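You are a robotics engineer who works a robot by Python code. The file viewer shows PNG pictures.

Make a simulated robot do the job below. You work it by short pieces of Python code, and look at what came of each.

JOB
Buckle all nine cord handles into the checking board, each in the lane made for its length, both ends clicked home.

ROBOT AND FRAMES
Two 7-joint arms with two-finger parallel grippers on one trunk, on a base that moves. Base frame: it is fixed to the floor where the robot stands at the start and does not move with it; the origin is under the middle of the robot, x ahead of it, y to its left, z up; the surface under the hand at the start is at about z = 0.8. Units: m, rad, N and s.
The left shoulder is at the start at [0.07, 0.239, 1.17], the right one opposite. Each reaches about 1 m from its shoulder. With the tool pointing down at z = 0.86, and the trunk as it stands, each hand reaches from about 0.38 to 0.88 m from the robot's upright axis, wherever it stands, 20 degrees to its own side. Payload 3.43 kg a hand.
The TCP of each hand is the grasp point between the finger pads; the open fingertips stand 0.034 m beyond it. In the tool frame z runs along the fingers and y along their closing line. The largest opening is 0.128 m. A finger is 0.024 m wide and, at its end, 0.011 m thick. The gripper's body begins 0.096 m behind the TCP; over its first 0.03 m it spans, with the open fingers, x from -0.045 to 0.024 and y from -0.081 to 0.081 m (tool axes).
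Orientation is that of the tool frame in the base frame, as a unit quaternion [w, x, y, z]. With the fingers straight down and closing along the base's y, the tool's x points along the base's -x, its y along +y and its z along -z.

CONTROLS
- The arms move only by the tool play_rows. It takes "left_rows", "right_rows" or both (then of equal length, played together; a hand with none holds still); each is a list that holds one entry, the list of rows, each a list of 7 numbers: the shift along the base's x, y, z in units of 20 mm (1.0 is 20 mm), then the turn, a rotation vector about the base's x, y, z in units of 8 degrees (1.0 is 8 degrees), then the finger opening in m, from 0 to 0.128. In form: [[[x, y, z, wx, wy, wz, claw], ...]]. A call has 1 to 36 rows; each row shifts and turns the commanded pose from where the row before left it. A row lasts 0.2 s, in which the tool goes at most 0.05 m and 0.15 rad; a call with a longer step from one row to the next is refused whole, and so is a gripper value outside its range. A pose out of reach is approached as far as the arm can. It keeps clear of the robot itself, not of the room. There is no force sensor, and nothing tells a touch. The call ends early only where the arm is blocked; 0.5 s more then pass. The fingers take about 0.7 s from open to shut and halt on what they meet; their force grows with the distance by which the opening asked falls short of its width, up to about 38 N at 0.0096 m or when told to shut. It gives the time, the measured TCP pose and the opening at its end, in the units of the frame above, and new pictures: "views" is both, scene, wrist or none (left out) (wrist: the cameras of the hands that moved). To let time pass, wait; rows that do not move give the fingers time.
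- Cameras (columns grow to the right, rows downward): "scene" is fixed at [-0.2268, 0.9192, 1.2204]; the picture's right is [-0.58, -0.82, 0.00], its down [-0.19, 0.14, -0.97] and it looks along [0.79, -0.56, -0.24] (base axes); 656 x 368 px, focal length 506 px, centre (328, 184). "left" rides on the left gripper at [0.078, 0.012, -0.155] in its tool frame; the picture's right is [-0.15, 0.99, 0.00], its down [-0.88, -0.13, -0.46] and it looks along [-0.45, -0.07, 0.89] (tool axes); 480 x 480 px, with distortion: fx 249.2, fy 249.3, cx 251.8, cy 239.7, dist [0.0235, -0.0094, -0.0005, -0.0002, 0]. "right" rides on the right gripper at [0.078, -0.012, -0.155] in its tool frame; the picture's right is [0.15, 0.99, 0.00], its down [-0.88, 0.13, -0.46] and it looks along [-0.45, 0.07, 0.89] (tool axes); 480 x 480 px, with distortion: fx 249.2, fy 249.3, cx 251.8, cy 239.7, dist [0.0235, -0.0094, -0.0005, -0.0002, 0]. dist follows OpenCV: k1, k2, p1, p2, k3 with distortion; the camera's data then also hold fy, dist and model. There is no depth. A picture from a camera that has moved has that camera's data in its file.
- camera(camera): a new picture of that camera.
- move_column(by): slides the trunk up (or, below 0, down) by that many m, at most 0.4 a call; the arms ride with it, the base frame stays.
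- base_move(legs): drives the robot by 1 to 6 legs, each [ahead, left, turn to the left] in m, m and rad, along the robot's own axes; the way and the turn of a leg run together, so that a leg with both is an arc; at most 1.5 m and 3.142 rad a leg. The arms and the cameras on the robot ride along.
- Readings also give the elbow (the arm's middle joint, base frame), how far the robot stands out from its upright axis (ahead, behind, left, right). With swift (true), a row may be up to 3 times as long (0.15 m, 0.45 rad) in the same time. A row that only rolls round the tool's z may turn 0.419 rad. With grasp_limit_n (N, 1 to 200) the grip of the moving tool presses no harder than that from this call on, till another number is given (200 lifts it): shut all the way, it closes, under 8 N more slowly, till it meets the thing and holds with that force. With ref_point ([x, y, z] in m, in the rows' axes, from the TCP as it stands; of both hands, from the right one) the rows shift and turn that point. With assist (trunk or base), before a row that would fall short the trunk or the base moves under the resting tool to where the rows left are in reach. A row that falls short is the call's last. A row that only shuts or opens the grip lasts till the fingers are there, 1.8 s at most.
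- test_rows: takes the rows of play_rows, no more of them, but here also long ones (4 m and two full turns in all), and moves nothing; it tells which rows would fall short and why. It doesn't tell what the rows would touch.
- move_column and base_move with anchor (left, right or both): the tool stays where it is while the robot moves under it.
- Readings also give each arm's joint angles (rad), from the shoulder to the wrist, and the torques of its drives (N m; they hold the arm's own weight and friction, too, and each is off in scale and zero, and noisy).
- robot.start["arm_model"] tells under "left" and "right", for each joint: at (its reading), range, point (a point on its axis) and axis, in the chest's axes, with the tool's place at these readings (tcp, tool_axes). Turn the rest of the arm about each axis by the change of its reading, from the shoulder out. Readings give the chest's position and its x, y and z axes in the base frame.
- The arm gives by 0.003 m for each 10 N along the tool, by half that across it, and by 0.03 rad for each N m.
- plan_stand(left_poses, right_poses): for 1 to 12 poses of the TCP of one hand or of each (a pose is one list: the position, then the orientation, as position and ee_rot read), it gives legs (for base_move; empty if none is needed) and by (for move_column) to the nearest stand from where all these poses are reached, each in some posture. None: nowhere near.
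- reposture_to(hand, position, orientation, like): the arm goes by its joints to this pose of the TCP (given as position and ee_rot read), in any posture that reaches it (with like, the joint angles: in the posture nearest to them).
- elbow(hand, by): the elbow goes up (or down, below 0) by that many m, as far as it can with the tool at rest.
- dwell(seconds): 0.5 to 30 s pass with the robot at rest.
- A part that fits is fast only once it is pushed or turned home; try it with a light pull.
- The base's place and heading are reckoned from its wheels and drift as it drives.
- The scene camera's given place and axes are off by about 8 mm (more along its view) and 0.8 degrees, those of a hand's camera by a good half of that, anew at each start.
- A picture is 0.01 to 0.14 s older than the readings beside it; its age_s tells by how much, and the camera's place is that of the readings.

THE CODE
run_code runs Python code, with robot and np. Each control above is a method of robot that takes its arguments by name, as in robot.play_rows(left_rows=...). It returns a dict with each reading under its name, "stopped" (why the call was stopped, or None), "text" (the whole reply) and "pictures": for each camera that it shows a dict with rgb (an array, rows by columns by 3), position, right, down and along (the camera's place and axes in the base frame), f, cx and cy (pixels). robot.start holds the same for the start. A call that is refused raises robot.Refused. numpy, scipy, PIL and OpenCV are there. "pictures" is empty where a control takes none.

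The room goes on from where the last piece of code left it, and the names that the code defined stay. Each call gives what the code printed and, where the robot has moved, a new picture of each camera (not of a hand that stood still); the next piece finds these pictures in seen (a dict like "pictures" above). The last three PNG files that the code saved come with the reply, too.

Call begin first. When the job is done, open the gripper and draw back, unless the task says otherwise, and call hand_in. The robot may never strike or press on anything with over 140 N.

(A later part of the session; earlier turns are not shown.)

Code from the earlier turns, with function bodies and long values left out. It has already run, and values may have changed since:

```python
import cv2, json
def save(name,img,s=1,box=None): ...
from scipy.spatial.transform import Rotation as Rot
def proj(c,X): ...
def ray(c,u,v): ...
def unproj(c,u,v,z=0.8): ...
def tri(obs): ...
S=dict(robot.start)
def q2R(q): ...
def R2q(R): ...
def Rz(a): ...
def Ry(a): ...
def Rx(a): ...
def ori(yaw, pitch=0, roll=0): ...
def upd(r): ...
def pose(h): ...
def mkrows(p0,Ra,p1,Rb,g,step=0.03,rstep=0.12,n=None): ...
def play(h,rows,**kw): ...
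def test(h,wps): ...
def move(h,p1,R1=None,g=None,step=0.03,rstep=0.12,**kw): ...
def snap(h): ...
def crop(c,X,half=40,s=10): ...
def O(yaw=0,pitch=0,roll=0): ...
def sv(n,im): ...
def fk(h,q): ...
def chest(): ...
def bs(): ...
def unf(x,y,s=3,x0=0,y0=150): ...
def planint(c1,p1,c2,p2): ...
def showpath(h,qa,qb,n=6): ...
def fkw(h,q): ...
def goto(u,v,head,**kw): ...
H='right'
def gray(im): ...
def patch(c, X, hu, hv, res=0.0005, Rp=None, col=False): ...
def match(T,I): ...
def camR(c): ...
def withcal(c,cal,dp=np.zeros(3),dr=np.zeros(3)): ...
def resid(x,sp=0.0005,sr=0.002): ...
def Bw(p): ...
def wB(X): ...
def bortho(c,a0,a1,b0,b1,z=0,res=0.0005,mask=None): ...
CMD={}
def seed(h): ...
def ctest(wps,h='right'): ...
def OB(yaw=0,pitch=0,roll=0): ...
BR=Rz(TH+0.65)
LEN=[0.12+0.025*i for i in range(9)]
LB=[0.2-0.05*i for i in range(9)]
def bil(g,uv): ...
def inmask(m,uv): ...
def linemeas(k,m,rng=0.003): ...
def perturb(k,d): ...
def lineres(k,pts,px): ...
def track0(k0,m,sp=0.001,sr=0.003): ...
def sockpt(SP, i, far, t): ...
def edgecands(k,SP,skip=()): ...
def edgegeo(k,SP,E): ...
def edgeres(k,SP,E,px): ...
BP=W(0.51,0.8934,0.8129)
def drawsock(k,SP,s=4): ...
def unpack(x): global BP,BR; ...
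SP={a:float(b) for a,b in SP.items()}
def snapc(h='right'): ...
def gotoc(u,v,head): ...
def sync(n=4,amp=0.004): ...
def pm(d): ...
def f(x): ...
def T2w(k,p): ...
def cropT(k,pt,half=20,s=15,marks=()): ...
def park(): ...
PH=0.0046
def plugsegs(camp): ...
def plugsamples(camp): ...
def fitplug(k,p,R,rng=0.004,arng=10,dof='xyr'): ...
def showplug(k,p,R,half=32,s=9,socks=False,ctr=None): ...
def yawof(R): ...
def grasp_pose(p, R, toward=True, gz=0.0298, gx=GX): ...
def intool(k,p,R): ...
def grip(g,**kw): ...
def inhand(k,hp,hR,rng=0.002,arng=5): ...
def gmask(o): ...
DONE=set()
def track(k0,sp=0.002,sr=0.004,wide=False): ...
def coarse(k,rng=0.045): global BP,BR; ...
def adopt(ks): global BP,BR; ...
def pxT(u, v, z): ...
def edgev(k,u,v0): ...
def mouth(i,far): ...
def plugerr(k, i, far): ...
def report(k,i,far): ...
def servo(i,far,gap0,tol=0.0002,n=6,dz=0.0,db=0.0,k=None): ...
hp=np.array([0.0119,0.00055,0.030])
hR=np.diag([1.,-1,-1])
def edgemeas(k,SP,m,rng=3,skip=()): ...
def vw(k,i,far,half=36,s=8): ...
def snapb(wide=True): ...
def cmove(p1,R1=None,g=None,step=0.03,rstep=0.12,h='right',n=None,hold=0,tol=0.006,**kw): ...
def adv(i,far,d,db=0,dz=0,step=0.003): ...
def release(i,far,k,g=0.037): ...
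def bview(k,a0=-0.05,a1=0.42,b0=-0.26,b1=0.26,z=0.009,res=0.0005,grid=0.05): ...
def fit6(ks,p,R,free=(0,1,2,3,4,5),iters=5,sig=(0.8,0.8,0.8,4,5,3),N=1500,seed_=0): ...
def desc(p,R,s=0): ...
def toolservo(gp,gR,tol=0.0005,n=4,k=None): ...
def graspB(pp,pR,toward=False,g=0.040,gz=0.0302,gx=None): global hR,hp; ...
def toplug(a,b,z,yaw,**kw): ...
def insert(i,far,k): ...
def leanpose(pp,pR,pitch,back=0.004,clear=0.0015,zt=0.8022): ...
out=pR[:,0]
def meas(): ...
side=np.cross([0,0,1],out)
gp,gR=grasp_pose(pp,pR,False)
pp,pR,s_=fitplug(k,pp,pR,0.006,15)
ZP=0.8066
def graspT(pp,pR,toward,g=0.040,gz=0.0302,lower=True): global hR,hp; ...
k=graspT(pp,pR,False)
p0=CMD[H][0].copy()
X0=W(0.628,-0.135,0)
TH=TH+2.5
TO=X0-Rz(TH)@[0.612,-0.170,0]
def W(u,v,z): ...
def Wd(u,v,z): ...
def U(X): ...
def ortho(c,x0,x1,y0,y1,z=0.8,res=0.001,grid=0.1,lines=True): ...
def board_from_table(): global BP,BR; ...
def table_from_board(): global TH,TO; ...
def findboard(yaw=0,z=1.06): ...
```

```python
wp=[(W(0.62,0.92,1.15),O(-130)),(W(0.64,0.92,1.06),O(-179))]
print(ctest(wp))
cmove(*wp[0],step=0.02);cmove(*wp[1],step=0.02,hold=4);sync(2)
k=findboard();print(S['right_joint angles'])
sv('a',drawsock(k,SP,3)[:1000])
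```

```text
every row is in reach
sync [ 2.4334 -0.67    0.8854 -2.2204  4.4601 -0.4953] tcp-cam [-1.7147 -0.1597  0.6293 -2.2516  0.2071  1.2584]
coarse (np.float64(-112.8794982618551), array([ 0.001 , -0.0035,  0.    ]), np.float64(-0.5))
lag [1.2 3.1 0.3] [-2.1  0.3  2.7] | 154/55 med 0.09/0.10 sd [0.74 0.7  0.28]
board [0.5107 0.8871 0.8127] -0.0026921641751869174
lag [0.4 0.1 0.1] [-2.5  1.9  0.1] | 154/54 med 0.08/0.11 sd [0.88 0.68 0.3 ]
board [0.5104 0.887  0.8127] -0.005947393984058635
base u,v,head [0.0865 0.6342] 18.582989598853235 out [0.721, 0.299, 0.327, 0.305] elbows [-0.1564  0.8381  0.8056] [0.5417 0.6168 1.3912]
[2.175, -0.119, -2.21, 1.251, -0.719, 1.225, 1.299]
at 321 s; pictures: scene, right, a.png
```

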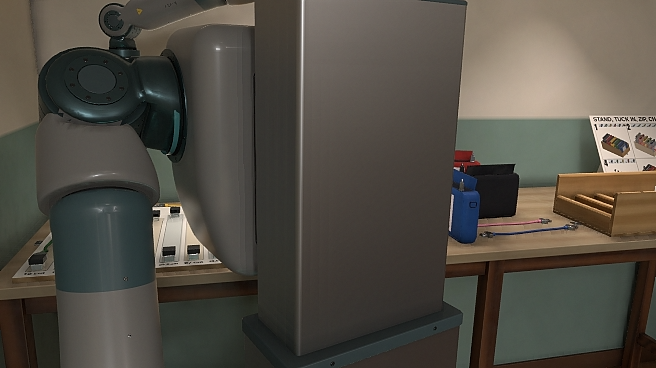

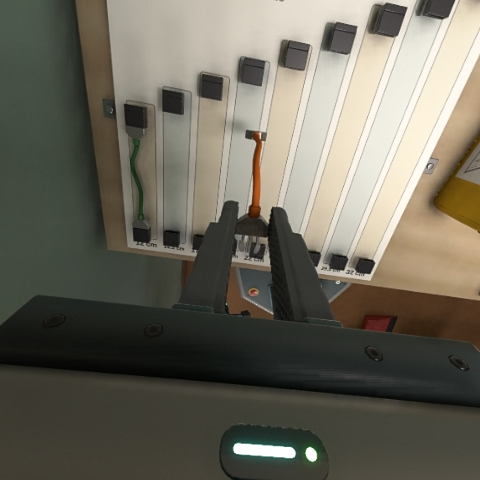

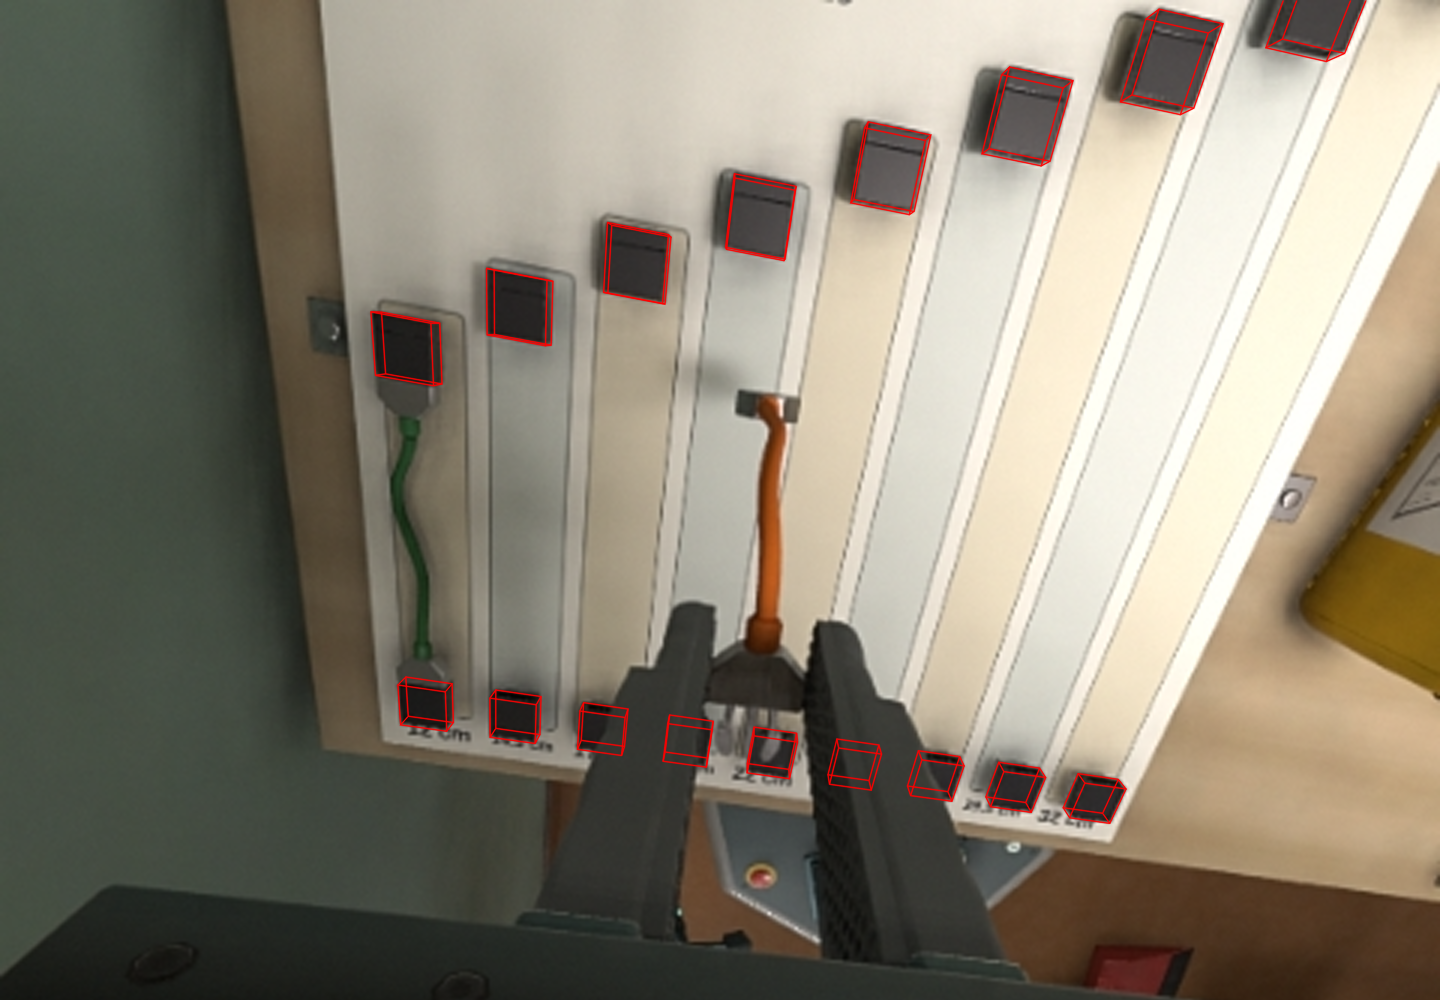

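```python
def laywps(i,db=-0.06,da=0.05):
    L=LEN[i];T=L+0.047;H0=L+0.02;at,bt=L+da,LB[i]+db;wp=[]
    for h,d,f in((H0+0.03,0.055,0),(H0-0.002,0.055,0),(0.86*H0,0.55*T,0.3),(0.62*H0,0.8*T,0.65),(max(0.3*H0,0.05),0.94*T,0.95),(0.036,0.99*T,1)):
        wp.append((max(at-d-0.012,-0.012),bt+(LB[i]-bt)*f,h))
    wp+=[(0.021,LB[i],0.034),(0.021,LB[i],0.018)]
    return wp
def plugpose(a,b,z,yaw):
    Rt=BR@Rz(yaw)@hR.T;return Bw([a,b,z])-Rt@hp,Rt
def laydown(i,wp=None):
    if wp is None:wp=laywps(i)
    t=ctest([plugpose(*w,180) for w in wp]+[plugpose(-0.012,LB[i],0.018,180)]);print(t)
    if 'every' not in t:return None
    ims=[]
    for j,w in enumerate(wp):
        toplug(*w,180,step=0.02 if j==0 else 0.01,hold=3 if j<2 else 1)
        if j in(1,3,5,6):ims.append(snapc()['rgb'][:340])
    save('b.png',np.vstack([np.hstack(ims[:2]),np.hstack(ims[2:])]),1.4)
    k=servo(i,0,0.020,n=4,tol=0.0003);print(S['right_joint angles']);sv('a',vw(k,i,0));return k
print(np.array(laywps(1)))
k=laydown(1)
```

```text
[[ 0.128   0.09    0.195 ]
 [ 0.128   0.09    0.163 ]
 [ 0.0774  0.108   0.1419]
 [ 0.0294  0.129   0.1023]
 [ 0.0025  0.147   0.05  ]
 [-0.0071  0.15    0.036 ]
 [ 0.021   0.15    0.034 ]
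 [ 0.021   0.15    0.018 ]]
every row is in reach
gap 19.48 tip db -2.00 dz -2.53  rot [ 0.17 -0.2   0.04] | lag [-1.6 -1.9 -2.5] [ 3.  -3.6  0.7] | 196/50 med 0.08/0.13 sd [0.15 0.05 0.09]
gap 20.72 tip db 0.05 dz 0.09  rot [ 0.17 -0.16 -0.01] | lag [-1.  -1.9 -2.3] [ 6.1 -6.4  0.5] | 196/51 med 0.07/0.17 sd [0.17 0.05 0.1 ]
[1.712, -0.361, -2.033, 1.079, -1.196, 1.19, 1.648]
at 335 s; pictures: scene, right, b.png, a.png
```

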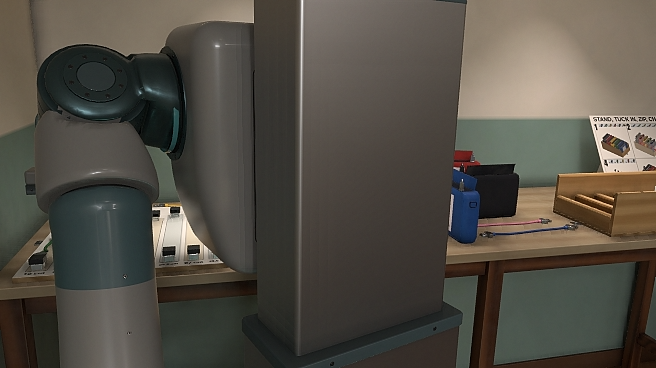

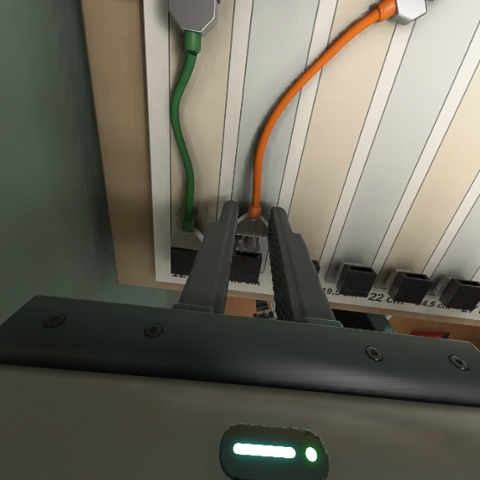

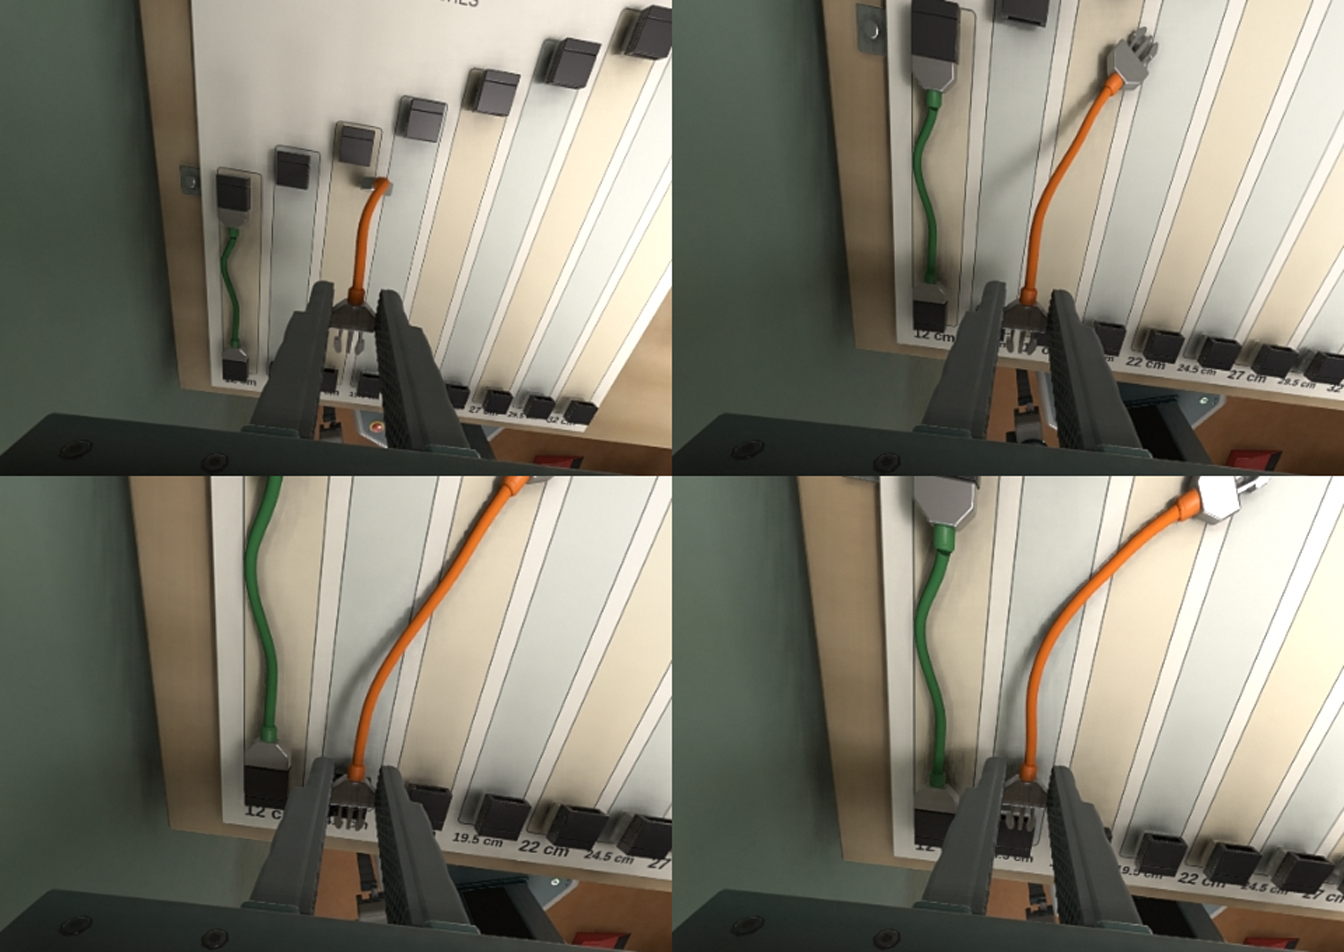

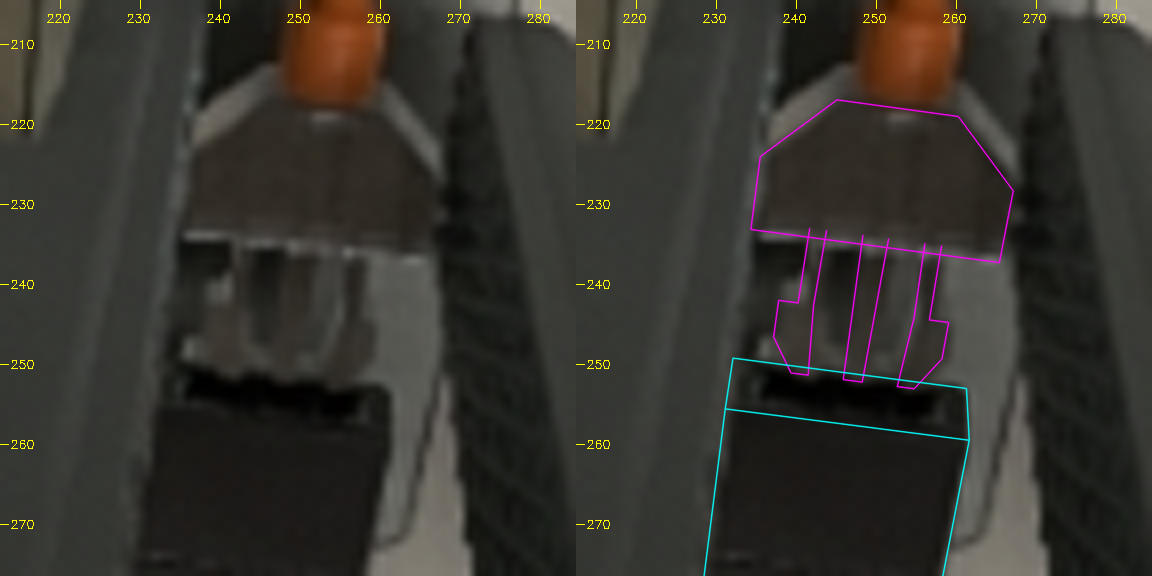

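```python
k,ok=insert(1,0,k)
if ok:
    release(1,0,k)
    cmove(Bw([0.12,0.07,0.15]),OB(-110),g=0.08,hold=2);k=snapb();print(k['info'])
    sv('b',bview(k,-0.04,0.28,-0.02,0.25,res=0.0004,grid=0.02))
```

```text
gap 15.62 tip db 0.63 dz -0.19  rot [ 0.21 -0.17  0.01] | lag [-1.1 -1.4 -2.6] [ 6.7 -6.6  0.9] | 191/45 med 0.08/0.13 sd [0.16 0.05 0.1 ]
   torq [27.0, 1.7, 7.99, -4.05, -0.01, -0.03, 0.02] 0.0248
gap 12.25 tip db 0.60 dz -0.14  rot [-0.21 -0.41 -0.12] | lag [ 0.4 -1.3 -2.4] [ -0.6 -10.7  -1.3] | 192/47 med 0.08/0.13 sd [0.16 0.05 0.11]
   torq [25.94, -1.93, 10.7, -2.78, 1.16, -0.16, 0.02] 0.0248
gap 7.11 tip db 0.43 dz -0.15  rot [-0.26 -0.54 -0.23] | lag [ 2.2 -1.5 -2.4] [ -1.5 -13.1  -3.2] | 185/43 med 0.09/0.12 sd [0.17 0.06 0.11]
   torq [27.06, -3.02, 10.3, -1.74, 1.5, -0.26, 0.18] 0.0248
gap 5.88 tip db 0.34 dz -0.15  rot [-0.21 -1.   -0.31] | lag [ 5.7 -1.6 -2.1] [ -0.7 -21.1  -4.6] | 184/45 med 0.09/0.16 sd [0.17 0.06 0.11]
   torq [25.05, -5.9, 12.65, 0.83, 2.79, -0.25, 0.06] 0.0248
gap 1.30 tip db 0.33 dz -0.22  rot [-0.32 -1.02 -0.29] | lag [ 5.1 -1.6 -2.2] [ -2.6 -21.4  -4.3] | 182/43 med 0.07/0.14 sd [0.16 0.05 0.12]
   torq [23.76, -5.24, 11.59, 0.57, 3.06, -0.6, 0.03] 0.0248
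gap 0.92 tip db 0.34 dz -0.24  rot [-0.26 -1.22 -0.45] | lag [ 7.7 -1.7 -2.1] [ -1.5 -24.8  -7.1] | 183/46 med 0.08/0.17 sd [0.16 0.05 0.11]
   torq [23.34, -8.46, 13.53, 2.83, 3.61, -0.66, -0.05] 0.0248
gap 0.85 tip db 0.30 dz -0.28  rot [-0.15 -1.58 -0.47] | lag [10.4 -1.8 -2. ] [  0.4 -31.2  -7.5] | 183/47 med 0.08/0.18 sd [0.15 0.05 0.11]
   torq [21.71, -10.18, 14.73, 4.84, 5.09, -0.46, -0.05] 0.0248
NOT HOME
at 341 s; pictures: scene, right, a.png
```

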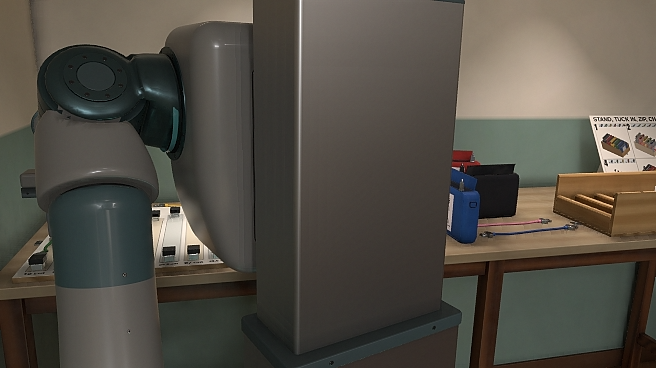

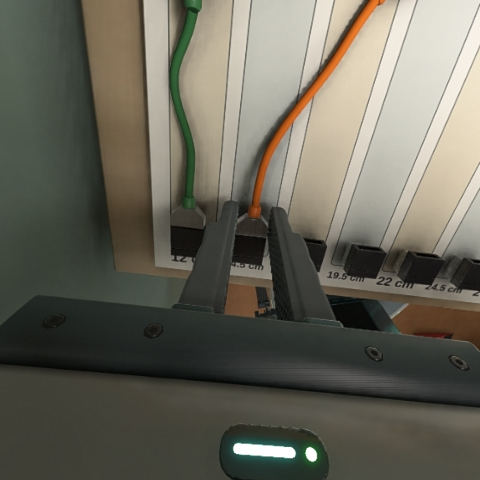

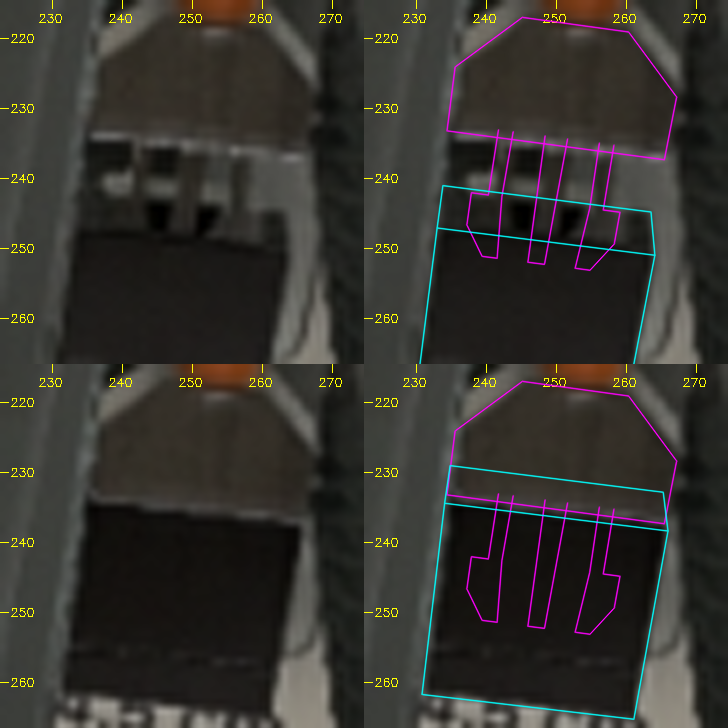

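```python
g0=plugerr(k,1,0)[0]
k=adv(1,0,-0.0165);print('gap change',(plugerr(k,1,0)[0]-g0)*1e3);sv('a',vw(k,1,0))
```

```text
gap 0.76 tip db 0.27 dz -0.04  rot [-0.39  0.38 -0.05] | lag [-5.2 -1.5 -2.7] [-3.7  3.1 -0.2] | 177/47 med 0.08/0.15 sd [0.18 0.06 0.12]
   torq [30.15, 4.04, 8.65, -8.11, -1.52, -0.33, -0.09] 0.0248
gap change -0.08557401503059357
at 343 s; pictures: scene, a.png
```

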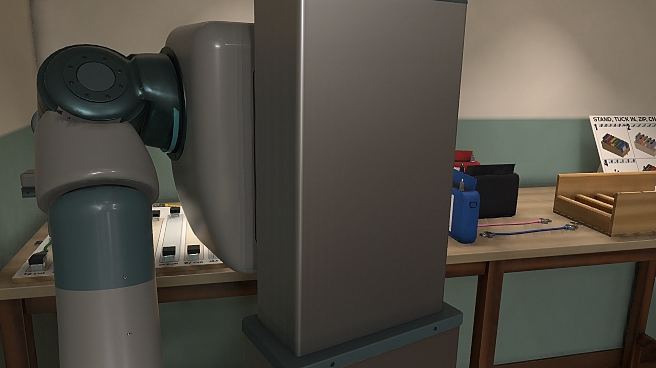

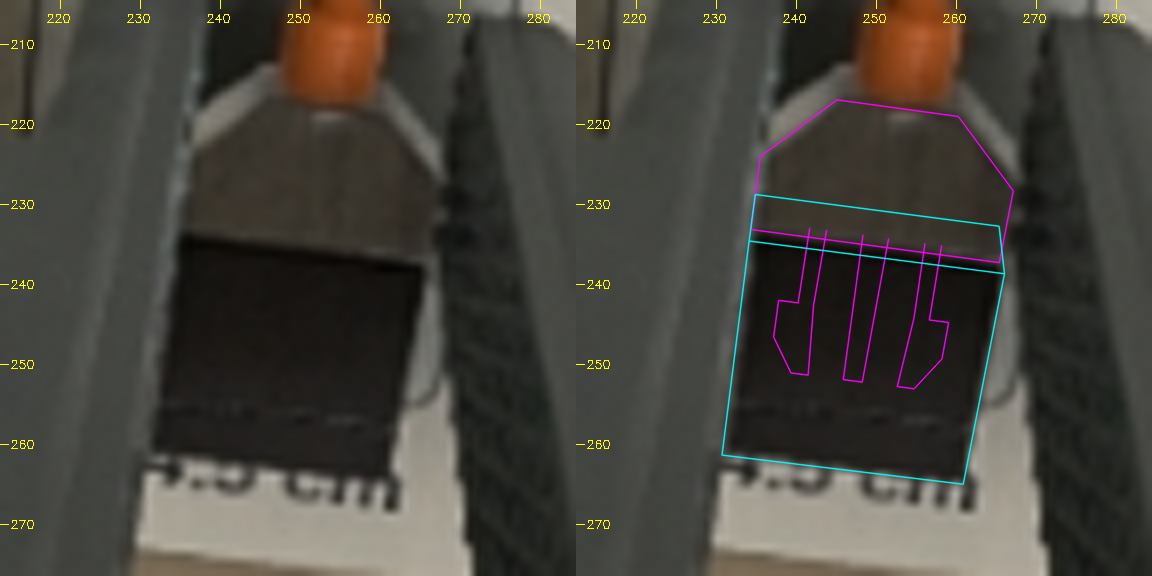

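```python
def insert(i,far,k):
    sg=1 if far else -1;lag0=(BR.T@k['d'][:3])[0]
    lagf=lambda k:-((BR.T@k['d'][:3])[0]-lag0)*sg
    ims=[]
    for d in(0.005,0.005):
        k=adv(i,far,d)
        if lagf(k)>0.0032:
            print('CAUGHT at the mouth');sv('a',vw(k,i,far));return k,False
    ims.append(vw(k,i,far,26,7));prev=1
    for d in(0.007,0.005,0.004,0.003,0.002,0.002):
        k=adv(i,far,d);gap=plugerr(k,i,far)[0]
        if gap<0.0014 and prev-gap<0.0006 and lagf(k)>0.005:break
        if lagf(k)>0.013:break
        prev=gap
    ims.append(vw(k,i,far,26,7));g0=gap
    if gap>0.0012:
        print('NOT HOME');sv('a',np.vstack(ims));return k,False
    k=adv(i,far,-(lagf(k)+0.0055));gap=plugerr(k,i,far)[0];ims.append(vw(k,i,far,26,7))
    ok=gap-g0<0.0008 and lagf(k)<-0.003
    print('pull test',ok,'gap change',(gap-g0)*1e3,'lag',lagf(k)*1e3);sv('a',np.vstack(ims));return k,ok
def release(i,far,k,g=0.037):
    sg=1 if far else -1
    cmove(CMD[H][0]+BR@[sg*0.0045,0,0],step=0.005,hold=1,tol=0.03)
    grip(g);DONE.add((i,far));cmove(CMD[H][0]+[0,0,0.035],step=0.012,tol=0.008)
release(1,0,k)
cmove(Bw([0.12,0.07,0.15]),OB(-110),g=0.08);cmove(Bw([0.15,0.08,0.13]),OB(-30),hold=2);k=snapb();print(k['info'])
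sv('b',bview(k,-0.04,0.28,-0.02,0.25,res=0.0004,grid=0.02))
```

```text
lag [-3.7 -1.4 -2.3] [-2.4  6.6  3. ] | 405/98 med 0.05/0.12 sd [0.12 0.05 0.07]
at 351 s; pictures: scene, right, b.png
```

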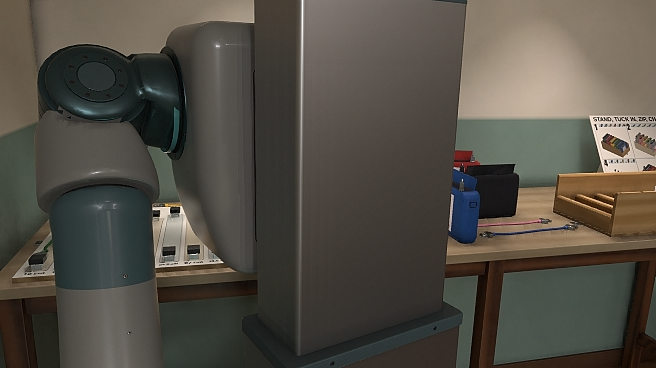

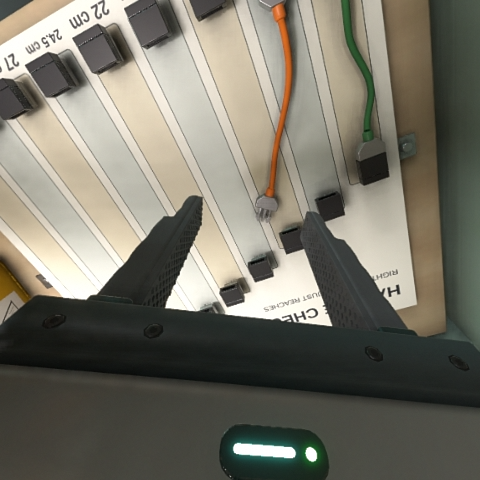

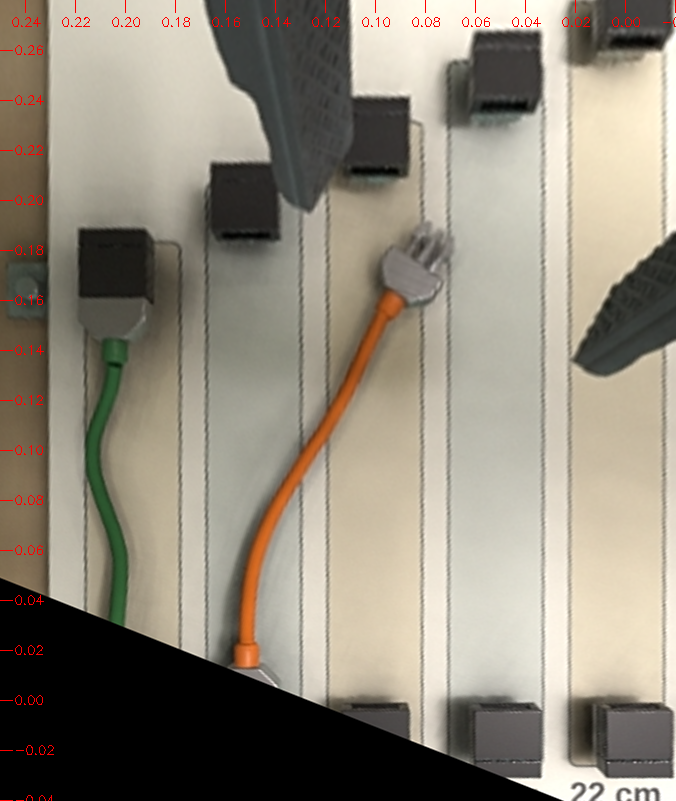

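```python
def surveyB(k,a,b,yaw,vy=25):
    adopt([k])
    k=snapb();pp,pR,s_=fitplug(k,Bw([a,b,PH]),BR@Rz(yaw),0.005,12);desc(pp,pR,s_);p=wB(pp)
    d=Rz(vy)@[1,0,0]
    cmove(Bw([p[0]+0.02*d[0],p[1]+0.02*d[1],0.088]),OB(vy,38),g=0.07,hold=2);kb=snapb()
    gp,gR=grasp_pose(pp,pR,False)
    cmove(gp+[0,0,0.04],gR,g=0.05,hold=2);ka=snapb()
    p6,R6,s6=fit6([k,ka,kb],pp,pR);desc(p6,R6,s6);adopt([ka])
    sv('c',np.vstack([showplug(q,p6,R6,32,6) for q in(ka,kb)]))
    e=Rot.from_matrix(R6).as_euler('ZYX',degrees=True)
    ka=snapb();pp,pR,s_=fitplug(ka,Bw([p[0],p[1],PH]),Rz(e[0]),0.004,5)
    return pp,pR,abs(e[1])<3 and abs(e[2])<4
def bringB(i):
    k=snapb();p=wB(T2w(k,hp));yw=yawof(BR.T@k['tR']@hR);m=mouth(i,1)
    t=ctest([plugpose(m[0]-0.024,m[1],0.018,0),plugpose(m[0]+0.012,m[1],0.018,0)]);print(t)
    if 'every' not in t:return None
    toplug(min(p[0]-0.004,m[0]-0.012),p[1]+0.1*(m[1]-p[1]),0.016,yw*0.85,step=0.005)
    toplug(m[0]-0.026,p[1]+0.5*(m[1]-p[1]),0.019,yw*0.4,step=0.006,rstep=0.08)
    toplug(m[0]-0.023,m[1],0.018,0,step=0.006,rstep=0.08,hold=2)
    k=servo(i,1,0.020,n=4,tol=0.0003);print(S['right_joint angles']);sv('b',vw(k,i,1));return k
pp,pR,flat=surveyB(k,0.172,0.083,-32)
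if flat:
    k=graspB(pp,pR);hp[1]=0.0003;k=bringB(1)
```

```text
board [0.5144 0.8953 0.815 ] 0.47754313412580274
plug [174.8  82.5   4.6] yaw -31.8 pitch(nose down) 0.0 roll 0.0 score 1.44
plug [174.8  82.8   5.3] yaw -33.3 pitch(nose down) 0.8 roll 3.5 score 1.39
board [0.5145 0.8951 0.8151] 0.5594882240254613
plug [175.1  82.7   4.6] yaw -34.4 pitch(nose down) 0.0 roll 0.0 score 1.41
tool err [-1.2  -0.63 -0.39] [-0.21 -0.17 -0.13] lag [1.3 1.2 0.8] [-1.4  8.3  0. ] | 255/30 med 0.07/0.10 sd [0.1  0.03 0.06]
tool err [0.47 0.27 0.01] [ 0.14  0.23 -0.15] lag [0.7 0.4 0.8] [-3.3 -0.7  4.3] | 249/28 med 0.07/0.11 sd [0.1  0.03 0.06]
opening 0.0247
plug [174.8  82.8   4.6] yaw -34.7 pitch(nose down) 0.0 roll 0.0 score 1.32
in hand [-13.8558   0.6793  30.1616] [-0.1381 -0.18   -0.0401] 0.0247
right hand would fall short: row 2 (row 2: joint 2 at its end (1 is at the shoulder); short by 0.025 m and 0.0 rad; no clear posture reaches the last pose from here; it does with the base 0.1 m ahead and 0.0 to the left; it does with the tool turned by [0.489, -0.175, 0.0] rad about the base axes; with assist the robot looks for a place from which the rows are in reach)
at 362 s; pictures: scene, right, c.png, a.png
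```

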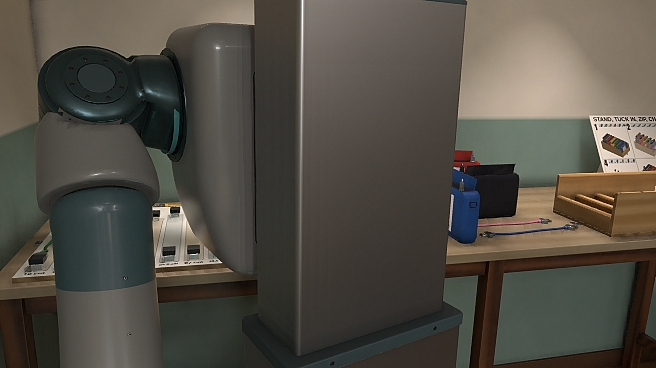

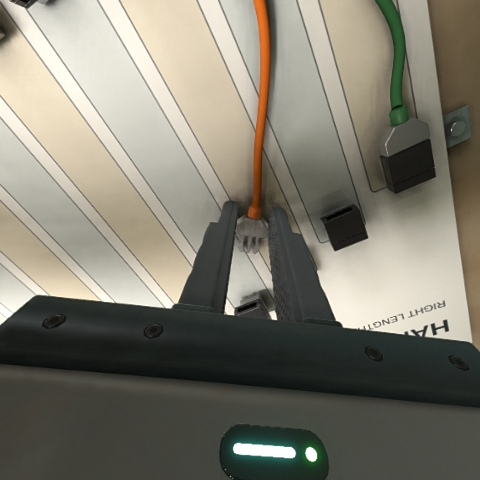

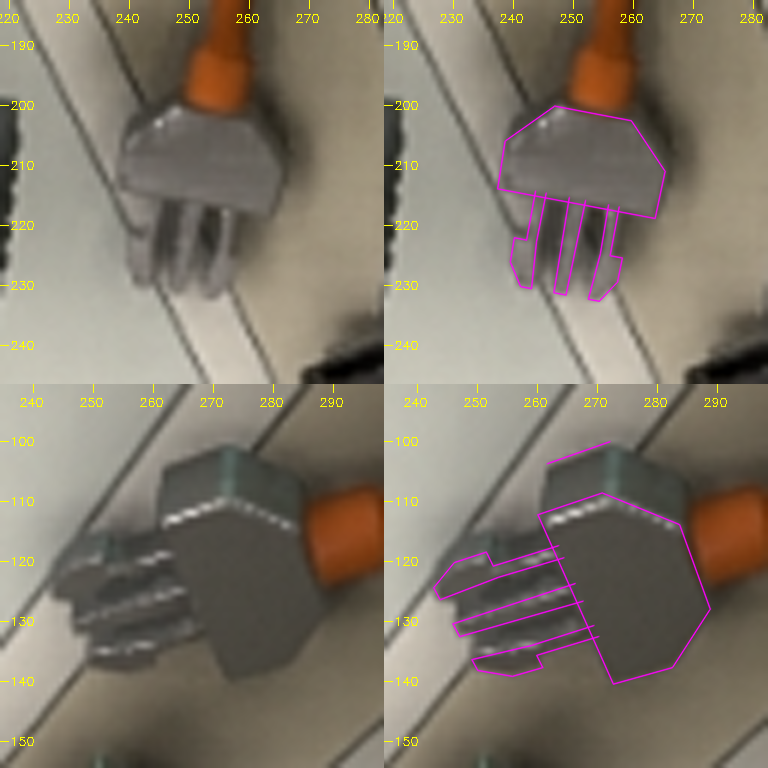

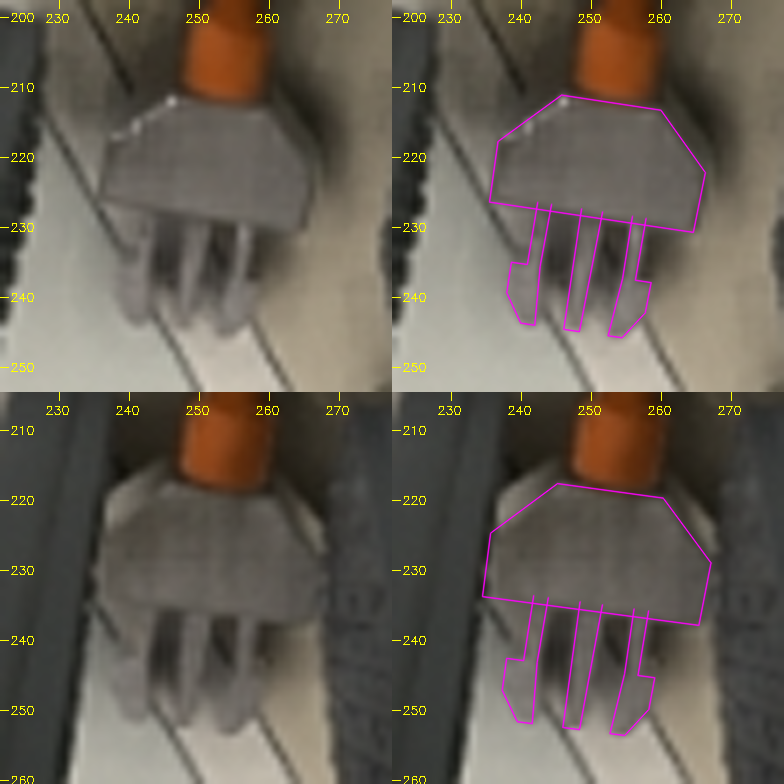

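```python
pb=wB(pp);ywb=yawof(BR.T@pR)
grip(0.04);cmove(CMD[H][0]+[0,0,0.03],step=0.012);cmove(Bw([0.08,-0.03,0.2]),OB(0),g=0.1)
table_from_board();gotoc(0.135,0.69,18)
k=findboard()
print(ctest([plugpose(0.195,0.15,0.018,0)]))
cmove(Bw([0.15,0.08,0.13]),OB(-30),hold=2);k=snapb();adopt([k]);k=snapb()
pp,pR,s_=fitplug(k,Bw(pb),BR@Rz(ywb),0.003,6);desc(pp,pR,s_)
k=graspB(pp,pR);hp[1]=0.0003;k=bringB(1)
```

```text
base u,v,head [0.1341 0.6897] 18.100543579696946 out [0.605, 0.299, 0.327, 0.332] elbows [-0.106   0.8981  0.8121] [0.68   0.5818 1.2643]
coarse (np.float64(-102.00092737630538), array([-0.0035,  0.0025,  0.    ]), np.float64(-0.5))
lag [-0.5  1.8 -2.8] [ -3.7   3.1 -12.4] | 451/140 med 0.08/0.12 sd [0.18 0.11 0.07]
board [0.5083 0.8924 0.8158] 0.8592346980757526
lag [-0. -0. -0.] [-3.7  3.1 -0. ] | 452/141 med 0.08/0.12 sd [0.18 0.11 0.07]
board [0.5083 0.8924 0.8158] 0.8605691534684361
base u,v,head [0.1359 0.6921] 17.88997442622851 out [0.605, 0.299, 0.327, 0.332] elbows [-0.104   0.9009  0.8118] [0.6815 0.5822 1.2643]
every row is in reach
board [0.5114 0.8921 0.8162] 0.6969441200715174
plug [174.2  82.8   4.6] yaw -34.7 pitch(nose down) 0.0 roll 0.0 score 1.84
plug [174.2  82.7   4.6] yaw -34.7 pitch(nose down) 0.0 roll 0.0 score 1.64
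tool err [-0.34  1.12  0.45] [ 0.01  0.19 -0.12] lag [ 0.9 -2.4  0. ] [-2.3  3.3  3.6] | 250/28 med 0.07/0.06 sd [0.09 0.03 0.05]
tool err [-0.1  -0.05 -0.36] [-0.    0.2  -0.12] lag [ 1.  -2.3  0.4] [-1.4  0.7  5.4] | 245/27 med 0.08/0.06 sd [0.1  0.03 0.06]
opening 0.0249
plug [174.7  83.    4.6] yaw -35.0 pitch(nose down) 0.0 roll 0.0 score 1.61
in hand [-13.8349   0.5635  30.3597] [ 0.0654  0.1112 -0.0653] 0.0249
every row is in reach
gap 23.23 tip db -1.79 dz -0.09  rot [-0.26 -0.09 -0.08] | lag [-0.3 -1.6 -0.2] [-4.5 -1.5 -1.4] | 269/12 med 0.09/0.07 sd [0.19 0.04 0.09]
gap 19.64 tip db -0.43 dz -0.02  rot [ 0.24  0.29 -0.1 ] | lag [ 0.2 -2.1 -0.1] [-0.4  3.6 -3. ] | 259/13 med 0.09/0.07 sd [0.19 0.04 0.09]
gap 19.69 tip db 0.19 dz 0.11  rot [ 0.06 -0.19  0.41] | lag [ 0.4 -2.2 -0.1] [0.6 0.3 4.1] | 260/14 med 0.08/0.08 sd [0.19 0.04 0.09]
gap 20.14 tip db 0.31 dz -0.11  rot [-0.03 -0.18 -0.08] | lag [ 0.1 -1.8 -0.3] [ 0.2 -2.9  2.7] | 259/13 med 0.08/0.07 sd [0.19 0.04 0.09]
[1.562, -0.168, -1.775, 1.154, -1.501, 1.381, -1.525]
at 382 s; pictures: scene, right, left, a.png, b.png
```

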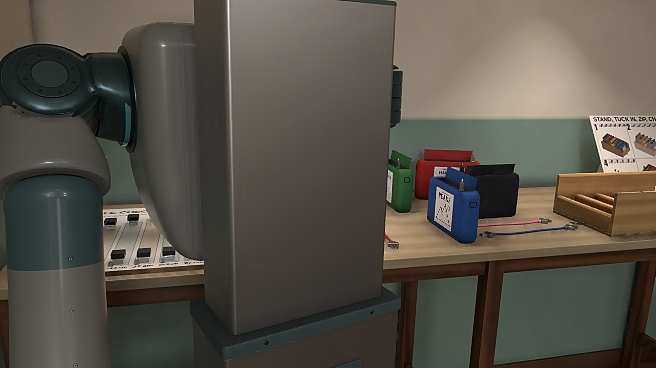

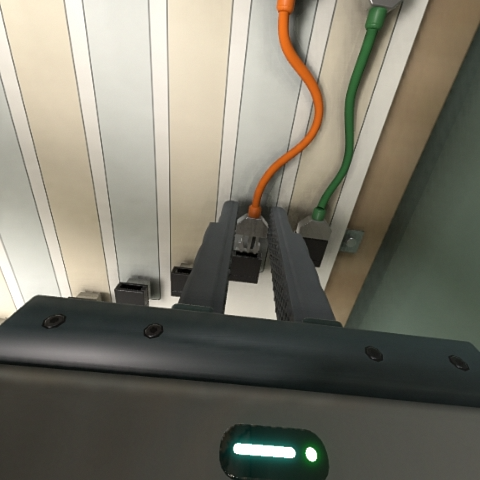

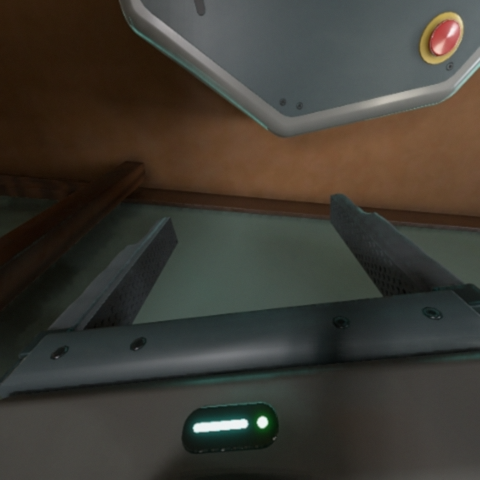

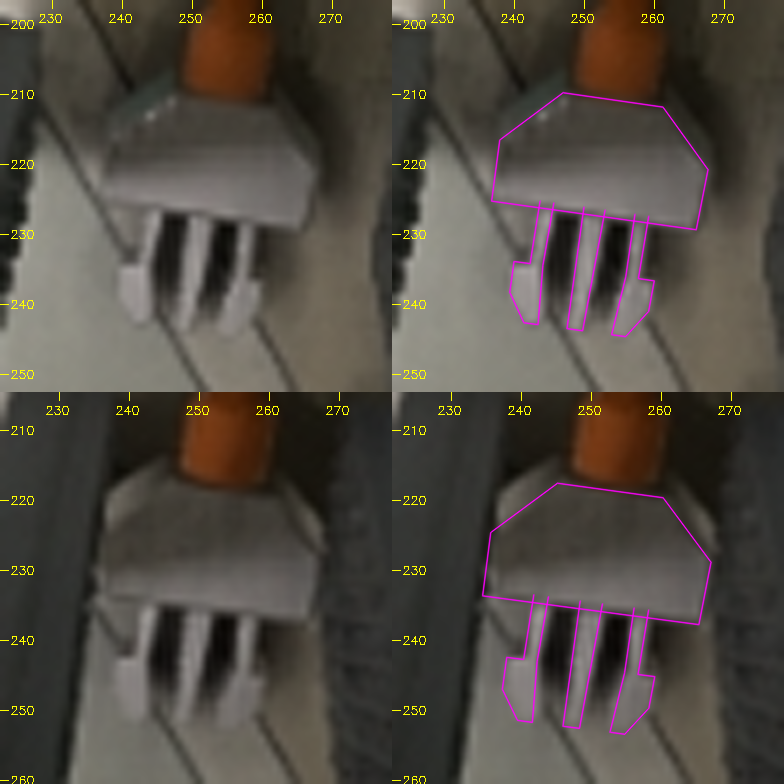

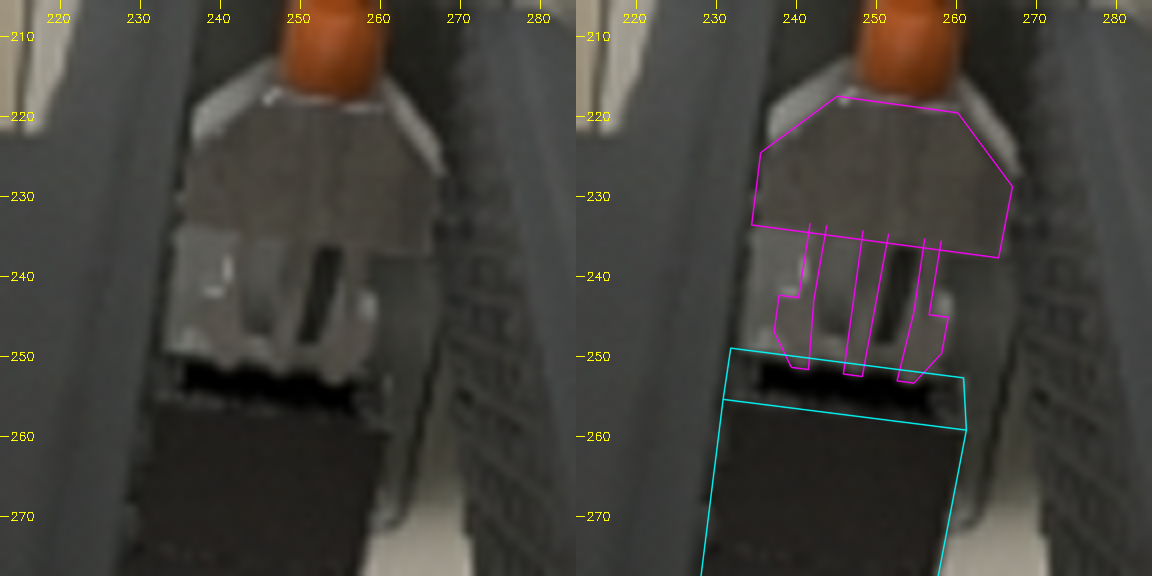

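```python
k,ok=insert(1,1,k)
if ok:
    release(1,1,k)
    cmove(Bw([0.12,0.08,0.16]),OB(0),g=0.10,hold=2);k=snapb();adopt([k]);table_from_board()
    sv('b',bview(k,-0.04,0.26,0.0,0.25,z=0.02,res=0.0004,grid=0.02))
```

```text
gap 14.88 tip db -0.46 dz -0.47  rot [-0.02 -0.16 -0.12] | lag [ 0.4 -2.6 -0.6] [ 0.3 -2.4  2. ] | 259/15 med 0.08/0.09 sd [0.18 0.04 0.09]
   torq [28.65, -1.04, 9.44, -2.2, -0.1, -0.13, 0.02] 0.0249
gap 12.28 tip db 0.25 dz -0.24  rot [-0.2   0.29 -0.05] | lag [-1.7 -1.8 -0.2] [-2.8  5.3  3.2] | 251/17 med 0.08/0.09 sd [0.19 0.04 0.09]
   torq [30.37, 1.19, 8.75, -3.1, -0.95, -0.09, -0.06] 0.0249
gap 6.97 tip db 0.30 dz -0.26  rot [-0.21  0.5   0.06] | lag [-3.3 -1.8 -0.1] [-3.1  9.1  5.1] | 254/19 med 0.08/0.08 sd [0.22 0.04 0.09]
   torq [31.54, 2.09, 7.79, -5.46, -1.57, -0.09, -0.01] 0.0249
gap 5.46 tip db 0.35 dz -0.27  rot [-0.26  0.96  0.12] | lag [-6.6 -1.8  0.2] [-3.9 17.1  6.2] | 248/22 med 0.08/0.08 sd [0.2  0.04 0.09]
   torq [33.71, 4.8, 7.42, -6.88, -3.35, -0.63, -0.09] 0.0249
gap 0.99 tip db 0.34 dz -0.36  rot [-0.31  1.    0.14] | lag [-6.1 -1.8  0.1] [-4.8 17.9  6.5] | 248/27 med 0.08/0.07 sd [0.19 0.04 0.1 ]
   torq [34.66, 4.44, 7.22, -5.42, -3.41, -0.87, 0.0] 0.0249
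gap 0.58 tip db 0.37 dz -0.41  rot [-0.44  1.3   0.19] | lag [-8.5 -1.7  0.2] [-6.9 23.1  7.4] | 249/27 med 0.09/0.08 sd [0.19 0.04 0.1 ]
   torq [35.42, 6.89, 7.71, -9.21, -4.64, -1.56, -0.03] 0.0249
gap 0.53 tip db 0.27 dz -0.20  rot [ 0.1  -0.6   0.01] | lag [ 4.7 -2.  -0.6] [  2.3 -10.2   4.2] | 241/28 med 0.09/0.10 sd [0.18 0.04 0.09]
   torq [28.05, -4.17, 9.85, 1.49, 2.15, 0.57, 0.13] 0.0249
pull test True gap change -0.052610902891797595 lag -4.539032842564742
board [0.511  0.8953 0.8163] 0.6192118979885919
at 393 s; pictures: scene, right, a.png, b.png
```

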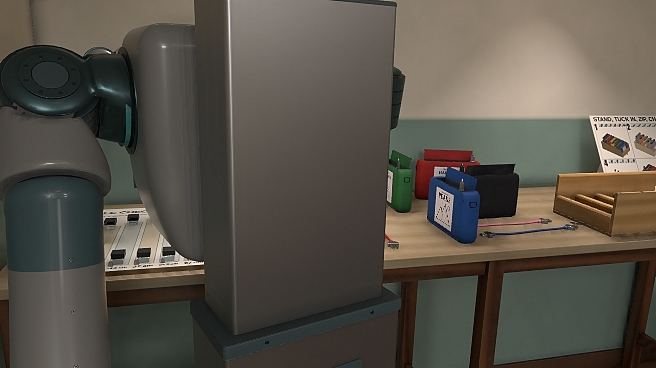

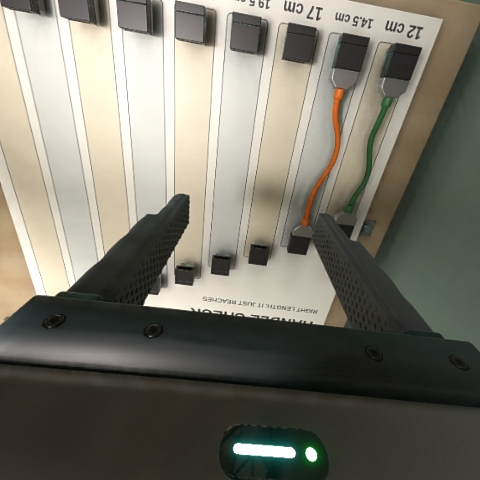

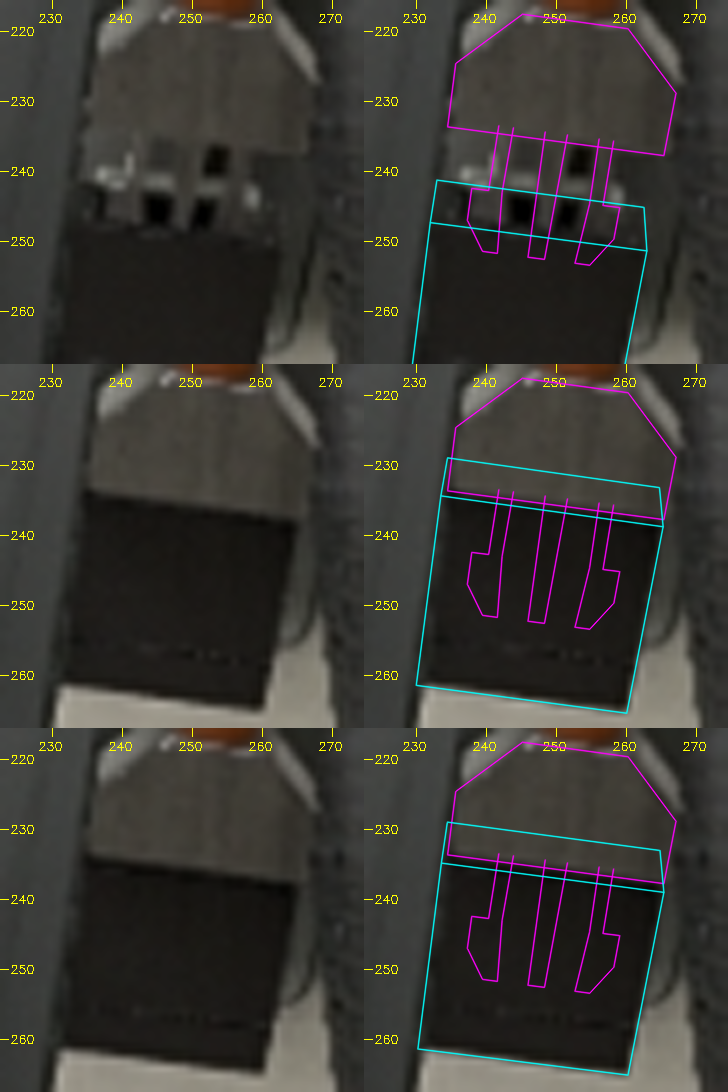

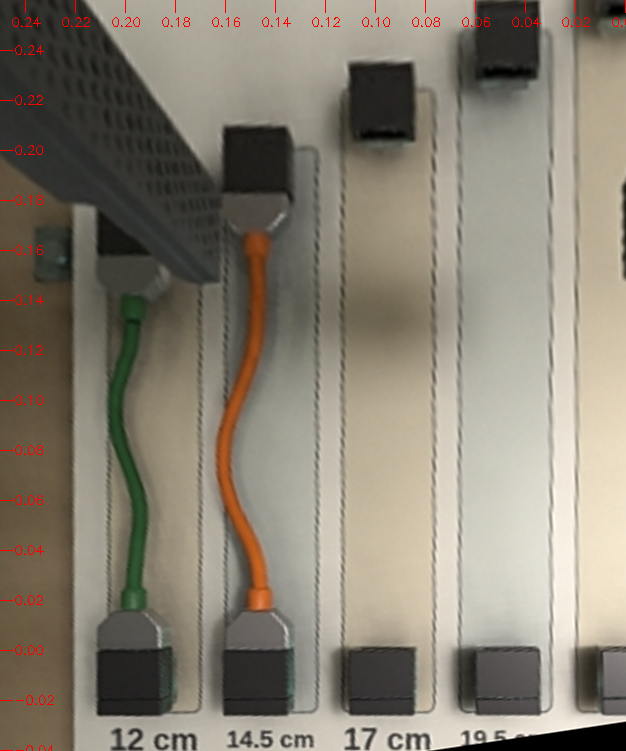

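```python
wp=[(W(0.64,0.80,1.13),O(0)),(W(0.66,0.40,1.13),O(0))]
print(ctest(wp))
cmove(*wp[0],g=0.128,tol=0.008);cmove(*wp[1],hold=2,tol=0.008);sync(2);m1=snapc();bs();print(S['right_joint angles'])
sv('a',ortho(m1,0.42,1.0,0.15,0.65,ZP+0.003,0.0005,0.05,False))
```

```text
every row is in reach
sync [-0.2073 -1.0734 -3.0634  2.7276  1.0304 -2.5585] tcp-cam [ 0.0047 -1.2638  1.0267  3.0963  0.5589 -0.4462]
base u,v,head [0.1361 0.69  ] 17.920762528239916 out [0.467, 0.299, 0.326, 0.726] elbows [-0.1036  0.9004  0.8137] [0.5097 0.1298 1.2314]
[2.009, 1.346, -1.477, 2.122, -1.194, 1.953, -1.972]
at 401 s; pictures: scene, right, a.png
```

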